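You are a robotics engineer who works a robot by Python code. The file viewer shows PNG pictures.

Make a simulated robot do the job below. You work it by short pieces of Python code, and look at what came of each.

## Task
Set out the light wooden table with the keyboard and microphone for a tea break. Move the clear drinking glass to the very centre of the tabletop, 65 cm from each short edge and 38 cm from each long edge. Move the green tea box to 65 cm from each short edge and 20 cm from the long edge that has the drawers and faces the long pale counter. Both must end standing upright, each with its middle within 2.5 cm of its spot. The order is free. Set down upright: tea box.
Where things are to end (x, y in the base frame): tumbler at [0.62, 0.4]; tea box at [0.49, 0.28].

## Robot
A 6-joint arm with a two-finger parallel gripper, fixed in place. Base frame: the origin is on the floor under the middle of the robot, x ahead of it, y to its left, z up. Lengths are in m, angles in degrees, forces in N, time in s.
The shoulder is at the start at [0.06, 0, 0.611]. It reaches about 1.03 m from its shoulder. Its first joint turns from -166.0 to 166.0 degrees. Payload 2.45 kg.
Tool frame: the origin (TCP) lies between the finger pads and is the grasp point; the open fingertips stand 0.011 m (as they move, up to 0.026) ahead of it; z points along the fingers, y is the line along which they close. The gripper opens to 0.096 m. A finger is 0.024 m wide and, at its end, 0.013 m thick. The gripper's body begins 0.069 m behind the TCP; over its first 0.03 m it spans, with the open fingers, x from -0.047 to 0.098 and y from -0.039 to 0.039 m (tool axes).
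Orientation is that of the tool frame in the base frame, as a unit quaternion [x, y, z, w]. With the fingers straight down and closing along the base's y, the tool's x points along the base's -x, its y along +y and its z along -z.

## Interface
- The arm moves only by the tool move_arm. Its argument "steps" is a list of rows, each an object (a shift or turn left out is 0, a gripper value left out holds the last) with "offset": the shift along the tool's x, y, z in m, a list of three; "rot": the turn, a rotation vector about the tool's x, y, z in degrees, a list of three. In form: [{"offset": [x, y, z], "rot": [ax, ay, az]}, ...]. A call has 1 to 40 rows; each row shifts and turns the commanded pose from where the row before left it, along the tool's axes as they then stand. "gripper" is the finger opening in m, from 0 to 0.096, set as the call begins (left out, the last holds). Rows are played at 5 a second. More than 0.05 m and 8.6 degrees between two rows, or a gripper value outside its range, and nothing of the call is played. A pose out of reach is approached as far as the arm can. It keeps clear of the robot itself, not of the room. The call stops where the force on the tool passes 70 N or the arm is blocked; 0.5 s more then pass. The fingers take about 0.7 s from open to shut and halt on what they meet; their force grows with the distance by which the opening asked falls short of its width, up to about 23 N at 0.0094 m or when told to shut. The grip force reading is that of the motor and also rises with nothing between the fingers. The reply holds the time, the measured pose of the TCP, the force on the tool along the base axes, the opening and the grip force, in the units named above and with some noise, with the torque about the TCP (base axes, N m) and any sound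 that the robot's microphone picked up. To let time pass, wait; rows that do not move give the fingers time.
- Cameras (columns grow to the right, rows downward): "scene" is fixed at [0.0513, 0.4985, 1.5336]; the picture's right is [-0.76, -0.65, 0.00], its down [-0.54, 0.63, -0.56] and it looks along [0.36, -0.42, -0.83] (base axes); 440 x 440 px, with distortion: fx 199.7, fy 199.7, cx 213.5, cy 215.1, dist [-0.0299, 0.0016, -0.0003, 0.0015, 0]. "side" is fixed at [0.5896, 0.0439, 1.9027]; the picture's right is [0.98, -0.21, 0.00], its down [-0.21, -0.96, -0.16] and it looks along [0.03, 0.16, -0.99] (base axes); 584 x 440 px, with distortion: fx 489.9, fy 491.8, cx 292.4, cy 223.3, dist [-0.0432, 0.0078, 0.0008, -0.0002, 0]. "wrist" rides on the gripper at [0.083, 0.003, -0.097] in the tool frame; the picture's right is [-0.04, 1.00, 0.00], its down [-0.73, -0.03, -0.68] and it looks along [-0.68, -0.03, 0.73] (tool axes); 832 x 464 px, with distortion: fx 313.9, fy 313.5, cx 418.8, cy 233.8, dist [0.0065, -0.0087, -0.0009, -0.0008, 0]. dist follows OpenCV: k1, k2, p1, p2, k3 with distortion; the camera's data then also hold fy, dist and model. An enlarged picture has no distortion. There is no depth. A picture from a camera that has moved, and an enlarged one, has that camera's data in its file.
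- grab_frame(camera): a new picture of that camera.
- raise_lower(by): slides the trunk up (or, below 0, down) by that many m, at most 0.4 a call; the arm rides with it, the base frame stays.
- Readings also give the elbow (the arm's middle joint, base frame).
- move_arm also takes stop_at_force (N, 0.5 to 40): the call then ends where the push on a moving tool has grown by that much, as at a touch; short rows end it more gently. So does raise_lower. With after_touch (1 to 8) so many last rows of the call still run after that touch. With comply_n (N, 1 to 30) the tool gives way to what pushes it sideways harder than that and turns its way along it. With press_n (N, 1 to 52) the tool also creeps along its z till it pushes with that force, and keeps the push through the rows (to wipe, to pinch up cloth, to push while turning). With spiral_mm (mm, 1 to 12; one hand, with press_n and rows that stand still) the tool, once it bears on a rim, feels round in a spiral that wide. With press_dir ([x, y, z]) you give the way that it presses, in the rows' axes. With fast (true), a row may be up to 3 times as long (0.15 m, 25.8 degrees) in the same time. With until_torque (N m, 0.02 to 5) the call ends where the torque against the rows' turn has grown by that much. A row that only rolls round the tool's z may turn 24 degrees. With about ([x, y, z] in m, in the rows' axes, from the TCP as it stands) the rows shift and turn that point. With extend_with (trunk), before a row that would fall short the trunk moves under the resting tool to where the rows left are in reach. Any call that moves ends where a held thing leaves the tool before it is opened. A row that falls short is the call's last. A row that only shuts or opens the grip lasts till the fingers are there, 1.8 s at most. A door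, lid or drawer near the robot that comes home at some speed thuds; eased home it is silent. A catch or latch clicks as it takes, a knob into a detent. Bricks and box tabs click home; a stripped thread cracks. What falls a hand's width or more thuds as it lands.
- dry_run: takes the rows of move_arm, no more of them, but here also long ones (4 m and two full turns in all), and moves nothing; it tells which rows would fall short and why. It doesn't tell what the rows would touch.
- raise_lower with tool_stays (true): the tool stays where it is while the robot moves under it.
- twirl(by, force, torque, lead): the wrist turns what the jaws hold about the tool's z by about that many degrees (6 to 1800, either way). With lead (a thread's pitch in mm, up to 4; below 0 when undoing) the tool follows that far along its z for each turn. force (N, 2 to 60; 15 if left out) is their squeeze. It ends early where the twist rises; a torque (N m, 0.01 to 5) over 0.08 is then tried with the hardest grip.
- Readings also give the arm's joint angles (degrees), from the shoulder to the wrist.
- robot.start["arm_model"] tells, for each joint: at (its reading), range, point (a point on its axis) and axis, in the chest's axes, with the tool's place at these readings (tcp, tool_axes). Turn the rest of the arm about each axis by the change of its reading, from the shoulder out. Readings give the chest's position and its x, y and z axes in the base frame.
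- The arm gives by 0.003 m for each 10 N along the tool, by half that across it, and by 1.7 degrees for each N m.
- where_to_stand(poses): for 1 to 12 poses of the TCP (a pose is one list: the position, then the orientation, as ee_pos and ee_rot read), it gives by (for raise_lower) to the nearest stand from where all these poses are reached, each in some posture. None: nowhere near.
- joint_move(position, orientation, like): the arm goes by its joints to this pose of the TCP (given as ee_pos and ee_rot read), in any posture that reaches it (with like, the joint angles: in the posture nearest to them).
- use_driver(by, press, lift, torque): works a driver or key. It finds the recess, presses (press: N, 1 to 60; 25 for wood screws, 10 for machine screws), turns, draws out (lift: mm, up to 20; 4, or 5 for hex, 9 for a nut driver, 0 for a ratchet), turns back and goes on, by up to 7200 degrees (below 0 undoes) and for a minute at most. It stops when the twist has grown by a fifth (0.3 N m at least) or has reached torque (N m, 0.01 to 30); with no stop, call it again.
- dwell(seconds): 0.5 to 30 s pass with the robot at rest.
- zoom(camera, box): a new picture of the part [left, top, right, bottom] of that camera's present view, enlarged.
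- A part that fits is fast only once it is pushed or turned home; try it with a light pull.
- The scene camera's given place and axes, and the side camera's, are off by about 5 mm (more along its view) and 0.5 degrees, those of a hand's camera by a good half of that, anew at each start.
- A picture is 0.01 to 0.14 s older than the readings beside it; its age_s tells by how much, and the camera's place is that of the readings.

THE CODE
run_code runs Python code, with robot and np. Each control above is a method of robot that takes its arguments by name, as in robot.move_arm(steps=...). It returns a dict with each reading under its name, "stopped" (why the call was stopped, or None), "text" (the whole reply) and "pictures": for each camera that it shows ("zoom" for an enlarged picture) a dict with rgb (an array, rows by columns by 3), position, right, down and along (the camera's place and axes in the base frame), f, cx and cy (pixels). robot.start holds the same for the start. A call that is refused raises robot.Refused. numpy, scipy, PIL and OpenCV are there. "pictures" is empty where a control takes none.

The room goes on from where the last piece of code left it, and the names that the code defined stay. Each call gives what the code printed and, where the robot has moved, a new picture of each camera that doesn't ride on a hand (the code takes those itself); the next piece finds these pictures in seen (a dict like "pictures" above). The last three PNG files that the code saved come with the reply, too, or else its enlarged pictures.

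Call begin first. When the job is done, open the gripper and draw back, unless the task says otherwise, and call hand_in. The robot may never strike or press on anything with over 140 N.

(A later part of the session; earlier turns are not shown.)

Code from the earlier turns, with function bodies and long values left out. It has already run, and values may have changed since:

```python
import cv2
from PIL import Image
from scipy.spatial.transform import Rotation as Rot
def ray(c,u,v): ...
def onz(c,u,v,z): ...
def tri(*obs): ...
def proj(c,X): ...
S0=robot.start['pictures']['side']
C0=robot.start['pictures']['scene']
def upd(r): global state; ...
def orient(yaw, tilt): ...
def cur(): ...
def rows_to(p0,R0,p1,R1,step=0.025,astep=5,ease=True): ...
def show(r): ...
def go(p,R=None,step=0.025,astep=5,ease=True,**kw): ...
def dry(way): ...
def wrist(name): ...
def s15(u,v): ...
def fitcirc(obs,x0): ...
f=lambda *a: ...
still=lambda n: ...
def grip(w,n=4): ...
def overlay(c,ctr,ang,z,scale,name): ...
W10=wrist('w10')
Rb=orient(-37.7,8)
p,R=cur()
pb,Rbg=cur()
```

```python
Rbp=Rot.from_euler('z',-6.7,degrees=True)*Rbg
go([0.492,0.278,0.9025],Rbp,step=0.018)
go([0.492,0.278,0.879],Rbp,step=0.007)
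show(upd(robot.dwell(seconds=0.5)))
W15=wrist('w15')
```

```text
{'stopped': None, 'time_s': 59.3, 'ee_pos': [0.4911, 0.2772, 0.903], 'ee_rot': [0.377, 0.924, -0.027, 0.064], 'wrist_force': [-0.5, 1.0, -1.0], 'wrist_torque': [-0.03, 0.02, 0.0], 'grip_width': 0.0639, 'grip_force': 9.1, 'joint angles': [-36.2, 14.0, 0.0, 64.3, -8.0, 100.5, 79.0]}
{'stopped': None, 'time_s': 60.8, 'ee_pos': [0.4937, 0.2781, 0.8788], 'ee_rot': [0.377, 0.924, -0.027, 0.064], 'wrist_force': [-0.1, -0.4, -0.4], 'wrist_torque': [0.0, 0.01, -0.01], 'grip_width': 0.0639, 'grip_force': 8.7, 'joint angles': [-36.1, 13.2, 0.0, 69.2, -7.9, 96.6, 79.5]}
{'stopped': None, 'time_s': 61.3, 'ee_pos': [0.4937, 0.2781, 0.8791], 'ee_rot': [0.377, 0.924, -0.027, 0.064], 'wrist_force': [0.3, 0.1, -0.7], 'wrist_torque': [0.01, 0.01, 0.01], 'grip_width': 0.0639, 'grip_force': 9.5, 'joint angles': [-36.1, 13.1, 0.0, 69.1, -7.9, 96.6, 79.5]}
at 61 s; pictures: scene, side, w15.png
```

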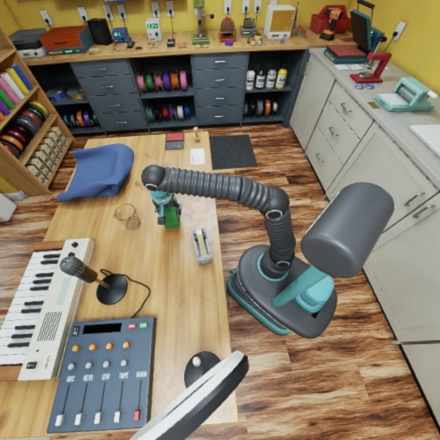

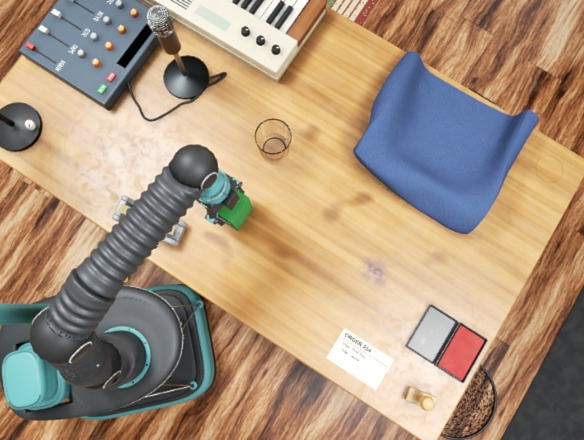

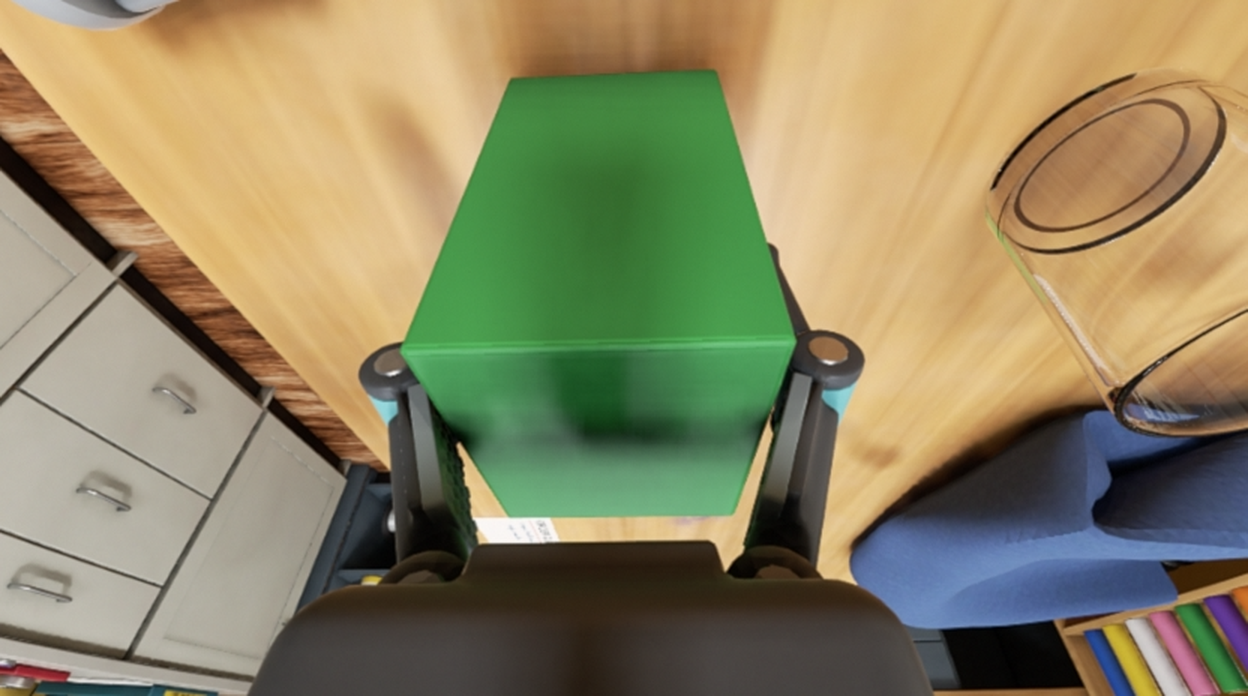

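```python
p,R=cur()
go([0.4925,0.278,0.869],R,step=0.001,ease=False,stop_at_force=2.5)
show(upd(robot.dwell(seconds=1)))
W16=wrist('w16')
```

```text
{'stopped': "stopped in row 10: the force on the tool changed by as much as was asked; the commanded pose now lies on the row's line, as far along as the tool got", 'time_s': 63.8, 'ee_pos': [0.4902, 0.2778, 0.8724], 'ee_rot': [0.377, 0.924, -0.027, 0.063], 'wrist_force': [0.1, -0.1, 0.1], 'wrist_torque': [-0.02, 0.03, 0.01], 'grip_width': 0.0646, 'grip_force': 8.6, 'joint angles': [-36.2, 12.8, 0.0, 70.6, -7.9, 95.6, 79.7]}
{'stopped': None, 'time_s': 64.8, 'ee_pos': [0.4902, 0.2778, 0.8724], 'ee_rot': [0.377, 0.924, -0.027, 0.063], 'wrist_force': [0.1, -1.3, 0.9], 'wrist_torque': [-0.03, 0.06, -0.03], 'grip_width': 0.0646, 'grip_force': 8.4, 'joint angles': [-36.2, 12.8, 0.0, 70.6, -7.9, 95.6, 79.7]}
at 65 s; pictures: scene, side, w16.png
```

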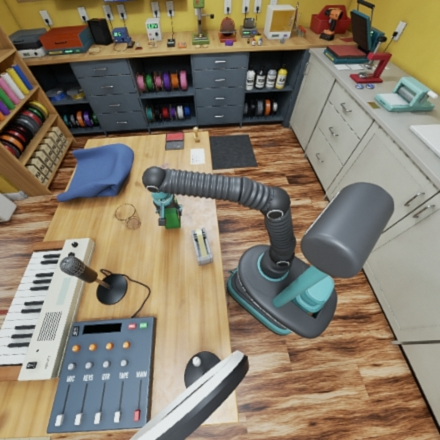

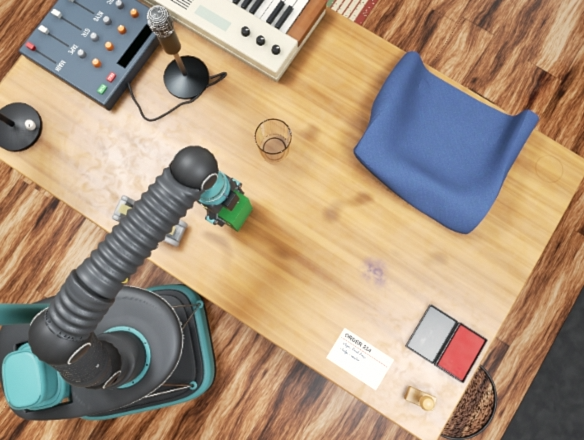

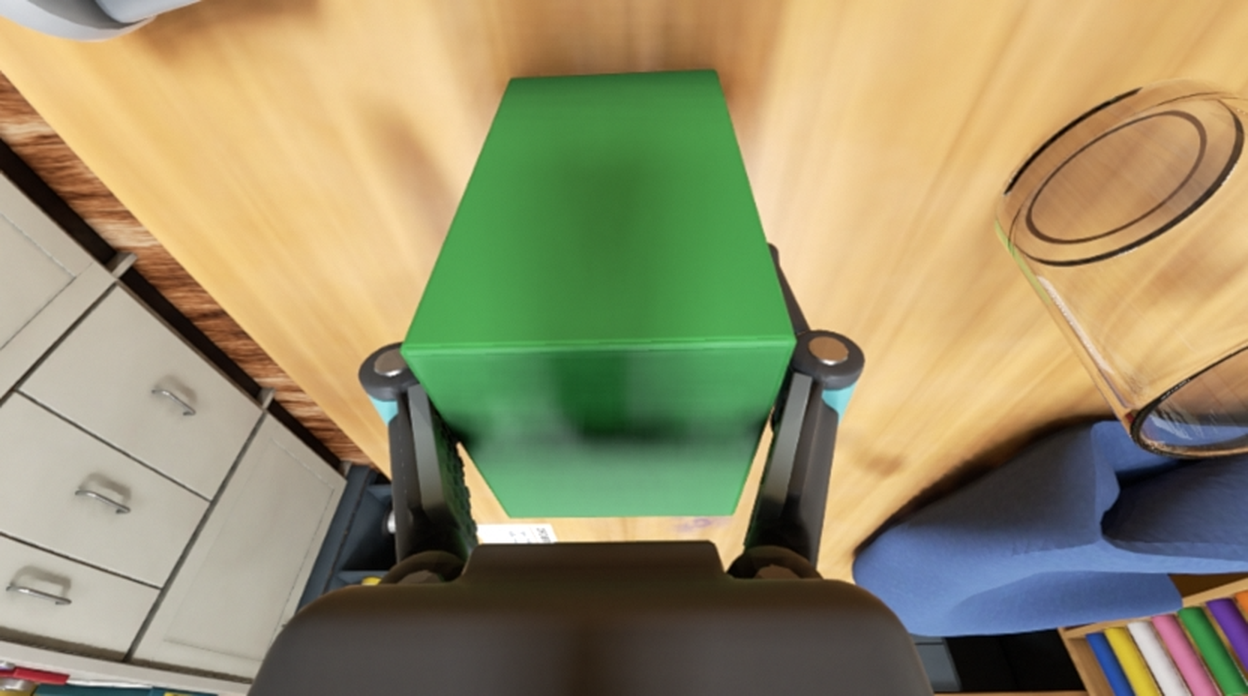

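```python
grip(0.070);grip(0.096)
p,R=cur()
go(p+R.apply([0,0,-0.08]),R,step=0.008,ease=False,stop_at_force=4)
W17=wrist('w17')
dry([([0.43,0.22,0.985],orient(-25,12)),([0.3624,-0.0673,0.9939],orient(0,3))])
```

```text
{'stopped': None, 'time_s': 66.2, 'ee_pos': [0.4902, 0.278, 0.8723], 'ee_rot': [0.377, 0.924, -0.027, 0.063], 'wrist_force': [0.5, 0.4, 0.2], 'wrist_torque': [-0.02, 0.03, 0.0], 'grip_width': 0.0696, 'grip_force': 0.0, 'joint angles': [-36.2, 12.8, 0.0, 70.6, -7.9, 95.5, 79.7]}
{'stopped': None, 'time_s': 67.5, 'ee_pos': [0.4902, 0.2782, 0.8721], 'ee_rot': [0.377, 0.924, -0.029, 0.063], 'wrist_force': [0.2, 1.1, -0.3], 'wrist_torque': [-0.02, 0.01, -0.01], 'grip_width': 0.0958, 'grip_force': 0.1, 'joint angles': [-36.2, 12.8, 0.0, 70.6, -7.9, 95.5, 79.7]}
{'stopped': None, 'time_s': 71.2, 'ee_pos': [0.4837, 0.2857, 0.9515], 'ee_rot': [0.377, 0.924, -0.029, 0.063], 'wrist_force': [-1.3, 0.3, -0.1], 'wrist_torque': [0.03, -0.02, 0.0], 'grip_width': 0.0958, 'grip_force': 0.1, 'joint angles': [-37.4, 17.4, 0.0, 51.7, -8.4, 109.9, 78.8]}
every row is in reach
at 71 s; pictures: scene, side, w17.png
```

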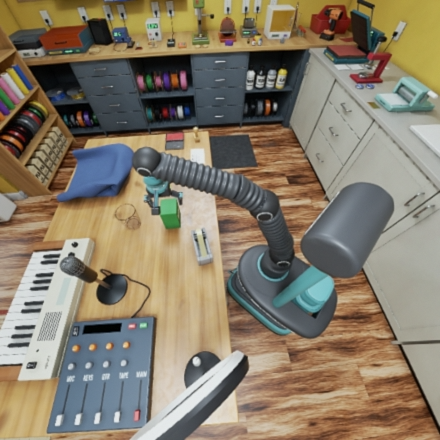

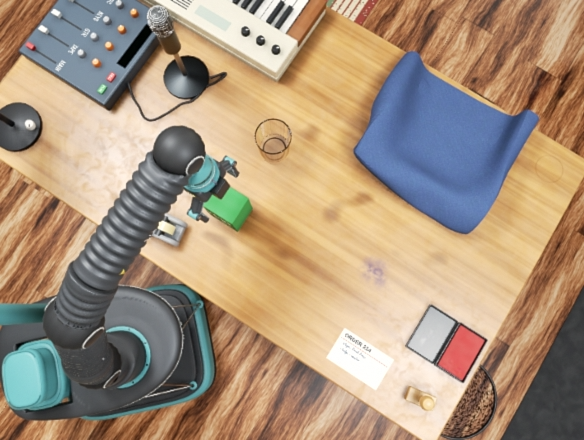

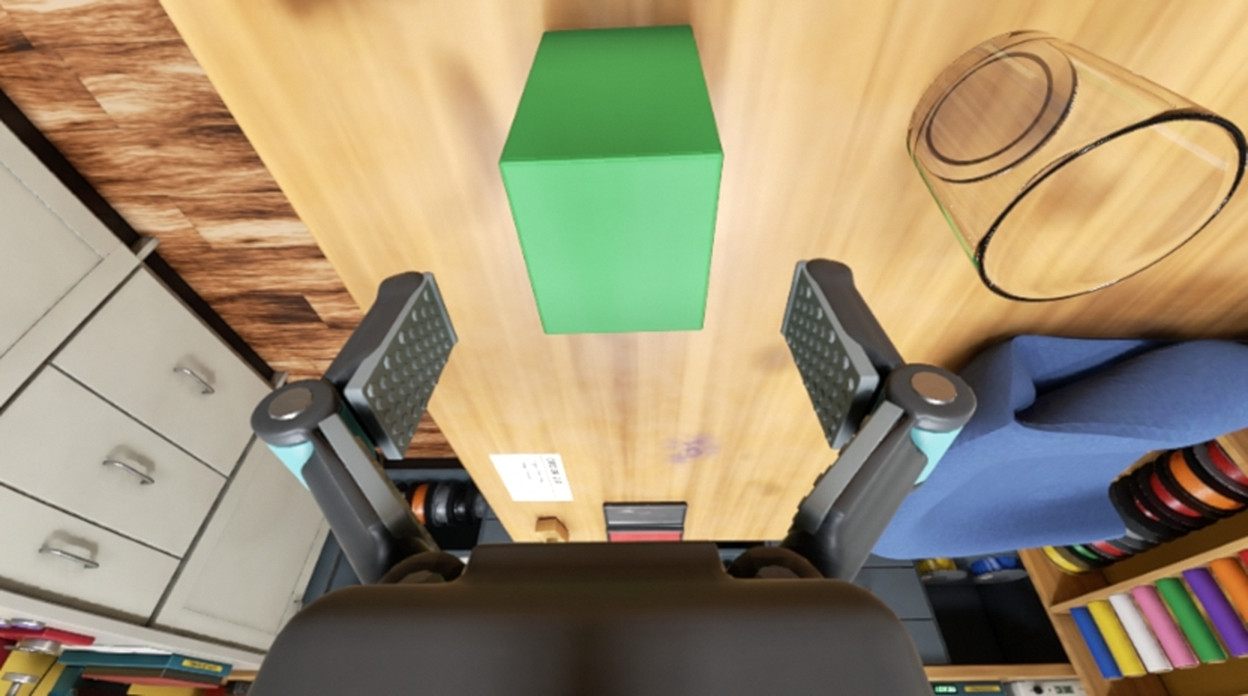

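```python
go([0.43,0.22,0.985],orient(-25,12),step=0.02)
go([0.3624,-0.0673,0.9939],orient(0,3),step=0.03)
upd(robot.dwell(seconds=1))
S1=robot.grab_frame(camera='side')['pictures']['side']
ZA=robot.zoom(camera='side',box=[160,105,340,240])['pictures']['zoom']
ZB=robot.zoom(camera='scene',box=[100,165,220,285])['pictures']['zoom']
Image.fromarray(ZA['rgb']).save('za.png');Image.fromarray(ZB['rgb']).save('zb.png')
df=np.abs(cv2.GaussianBlur(S1['rgb'],(5,5),0).astype(int)-cv2.GaussianBlur(S0['rgb'],(5,5),0).astype(int)).max(2)
Image.fromarray(np.clip(df*4,0,255).astype(np.uint8)).save('diff.png')
```

```text
{'stopped': None, 'time_s': 73.3, 'ee_pos': [0.4298, 0.2201, 0.9852], 'ee_rot': [0.215, 0.971, -0.022, 0.101], 'wrist_force': [0.8, 0.5, 0.1], 'wrist_torque': [0.04, 0.0, 0.02], 'grip_width': 0.0958, 'grip_force': 0.0, 'joint angles': [-36.1, 3.3, 0.0, 65.1, -10.8, 105.5, 57.7]}
{'stopped': None, 'time_s': 76.7, 'ee_pos': [0.3616, -0.0679, 0.9959], 'ee_rot': [0.002, 1.0, -0.002, 0.025], 'wrist_force': [0.1, 0.9, 0.0], 'wrist_torque': [0.02, -0.01, -0.01], 'grip_width': 0.0958, 'grip_force': 0.0, 'joint angles': [13.0, -10.8, 0.0, 77.4, 0.5, 110.5, -12.5]}
at 78 s; pictures: scene, side, za.png, zb.png, diff.png
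```

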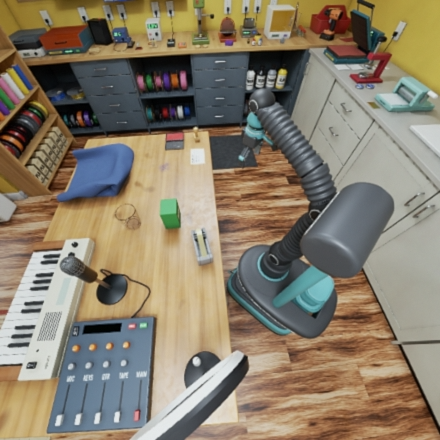

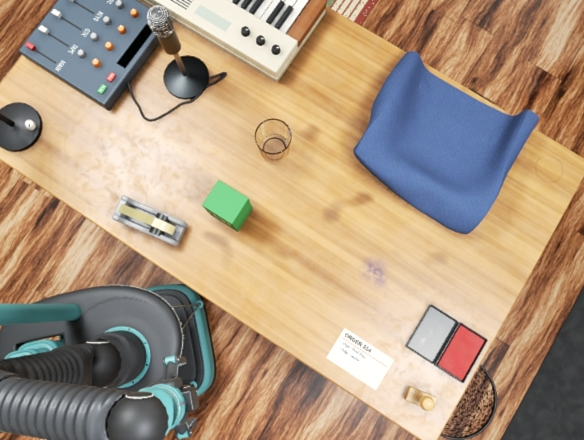

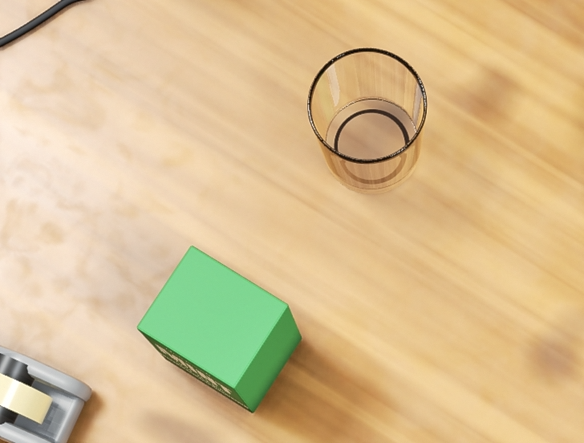

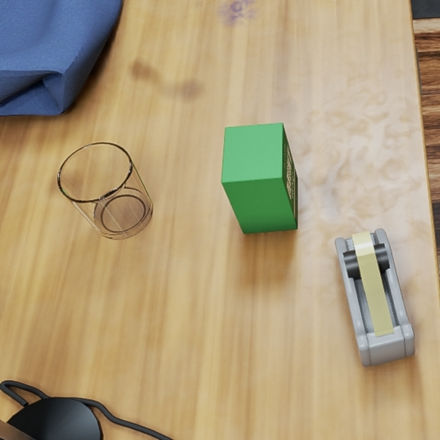

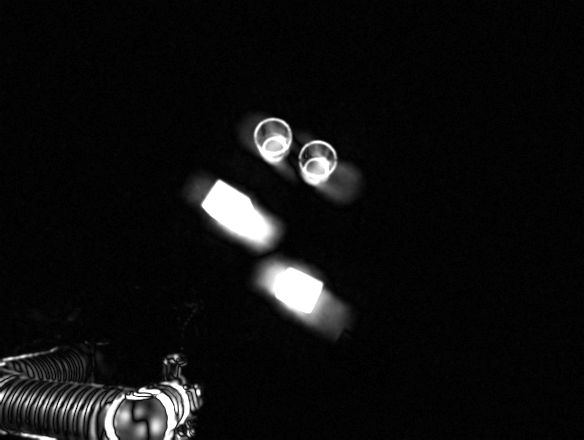

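```python
gz,bz=0.888,0.907
gl={'side':onz(ZA,367,105,gz),'scene':onz(ZB,95,172,gz),'wrist':fitcirc([(W10,f(528,716,156,265),1),(W17,f(975,1247,111,302),1)],[0.62,0.4,0.889,0.04])[0][:3]}
bx={'side':np.mean([onz(ZA,*q,bz) for q in [(192,246),(288,305),(234,389),(137,328)]],0),
    'scene':np.mean([onz(ZB,*q,bz) for q in [(224,127),(282,123),(284,177),(222,182)]],0),
    'wrist':np.mean([onz(W17,*s15(*q),bz) for q in [(499,161),(723,153),(703,329),(545,334)]],0)}
for n,d,t in (('glass',gl,[0.62,0.40]),('box',bx,[0.49,0.28])):
    for k,v in d.items(): print(n,k,v,'off mm',round(1000*np.linalg.norm(v[:2]-t),1))
# distances to the table's edges, within the scene camera alone
a,b,c=[onz(C0,u/2.5,v/2.5,0.793)[:2] for u,v in [(521,328),(217,348),(594,1054)]]
u=(c-a)/np.linalg.norm(c-a);n=np.array([u[1],-u[0]])
print('table',np.linalg.norm(c-a),(b-a)@n)
for nm,P in (('glass',gl['scene']),('box',bx['scene'])): print(nm,'short edges',(P[:2]-a)@u,(c-P[:2])@u,'drawer edge',(P[:2]-a)@n)
```

```text
glass side [0.6244 0.4016 0.888 ] off mm 4.7
glass scene [0.6074 0.39   0.888 ] off mm 16.1
glass wrist [0.6289 0.4025 0.881 ] off mm 9.3
box side [0.4976 0.277  0.907 ] off mm 8.1
box scene [0.4847 0.266  0.907 ] off mm 15.0
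box wrist [0.4884 0.2757 0.907 ] off mm 4.6
table 1.3005880520580617 0.7475341583859898
glass short edges 0.6522519315091698 0.6483361205488922 drawer edge 0.3668895431835297
box short edges 0.651467199937814 0.649120852120248 drawer edge 0.19247765177872228
at 78 s; pictures: none, as the robot has not moved
```

Request:
hand_in()

```text
Handed in.
```

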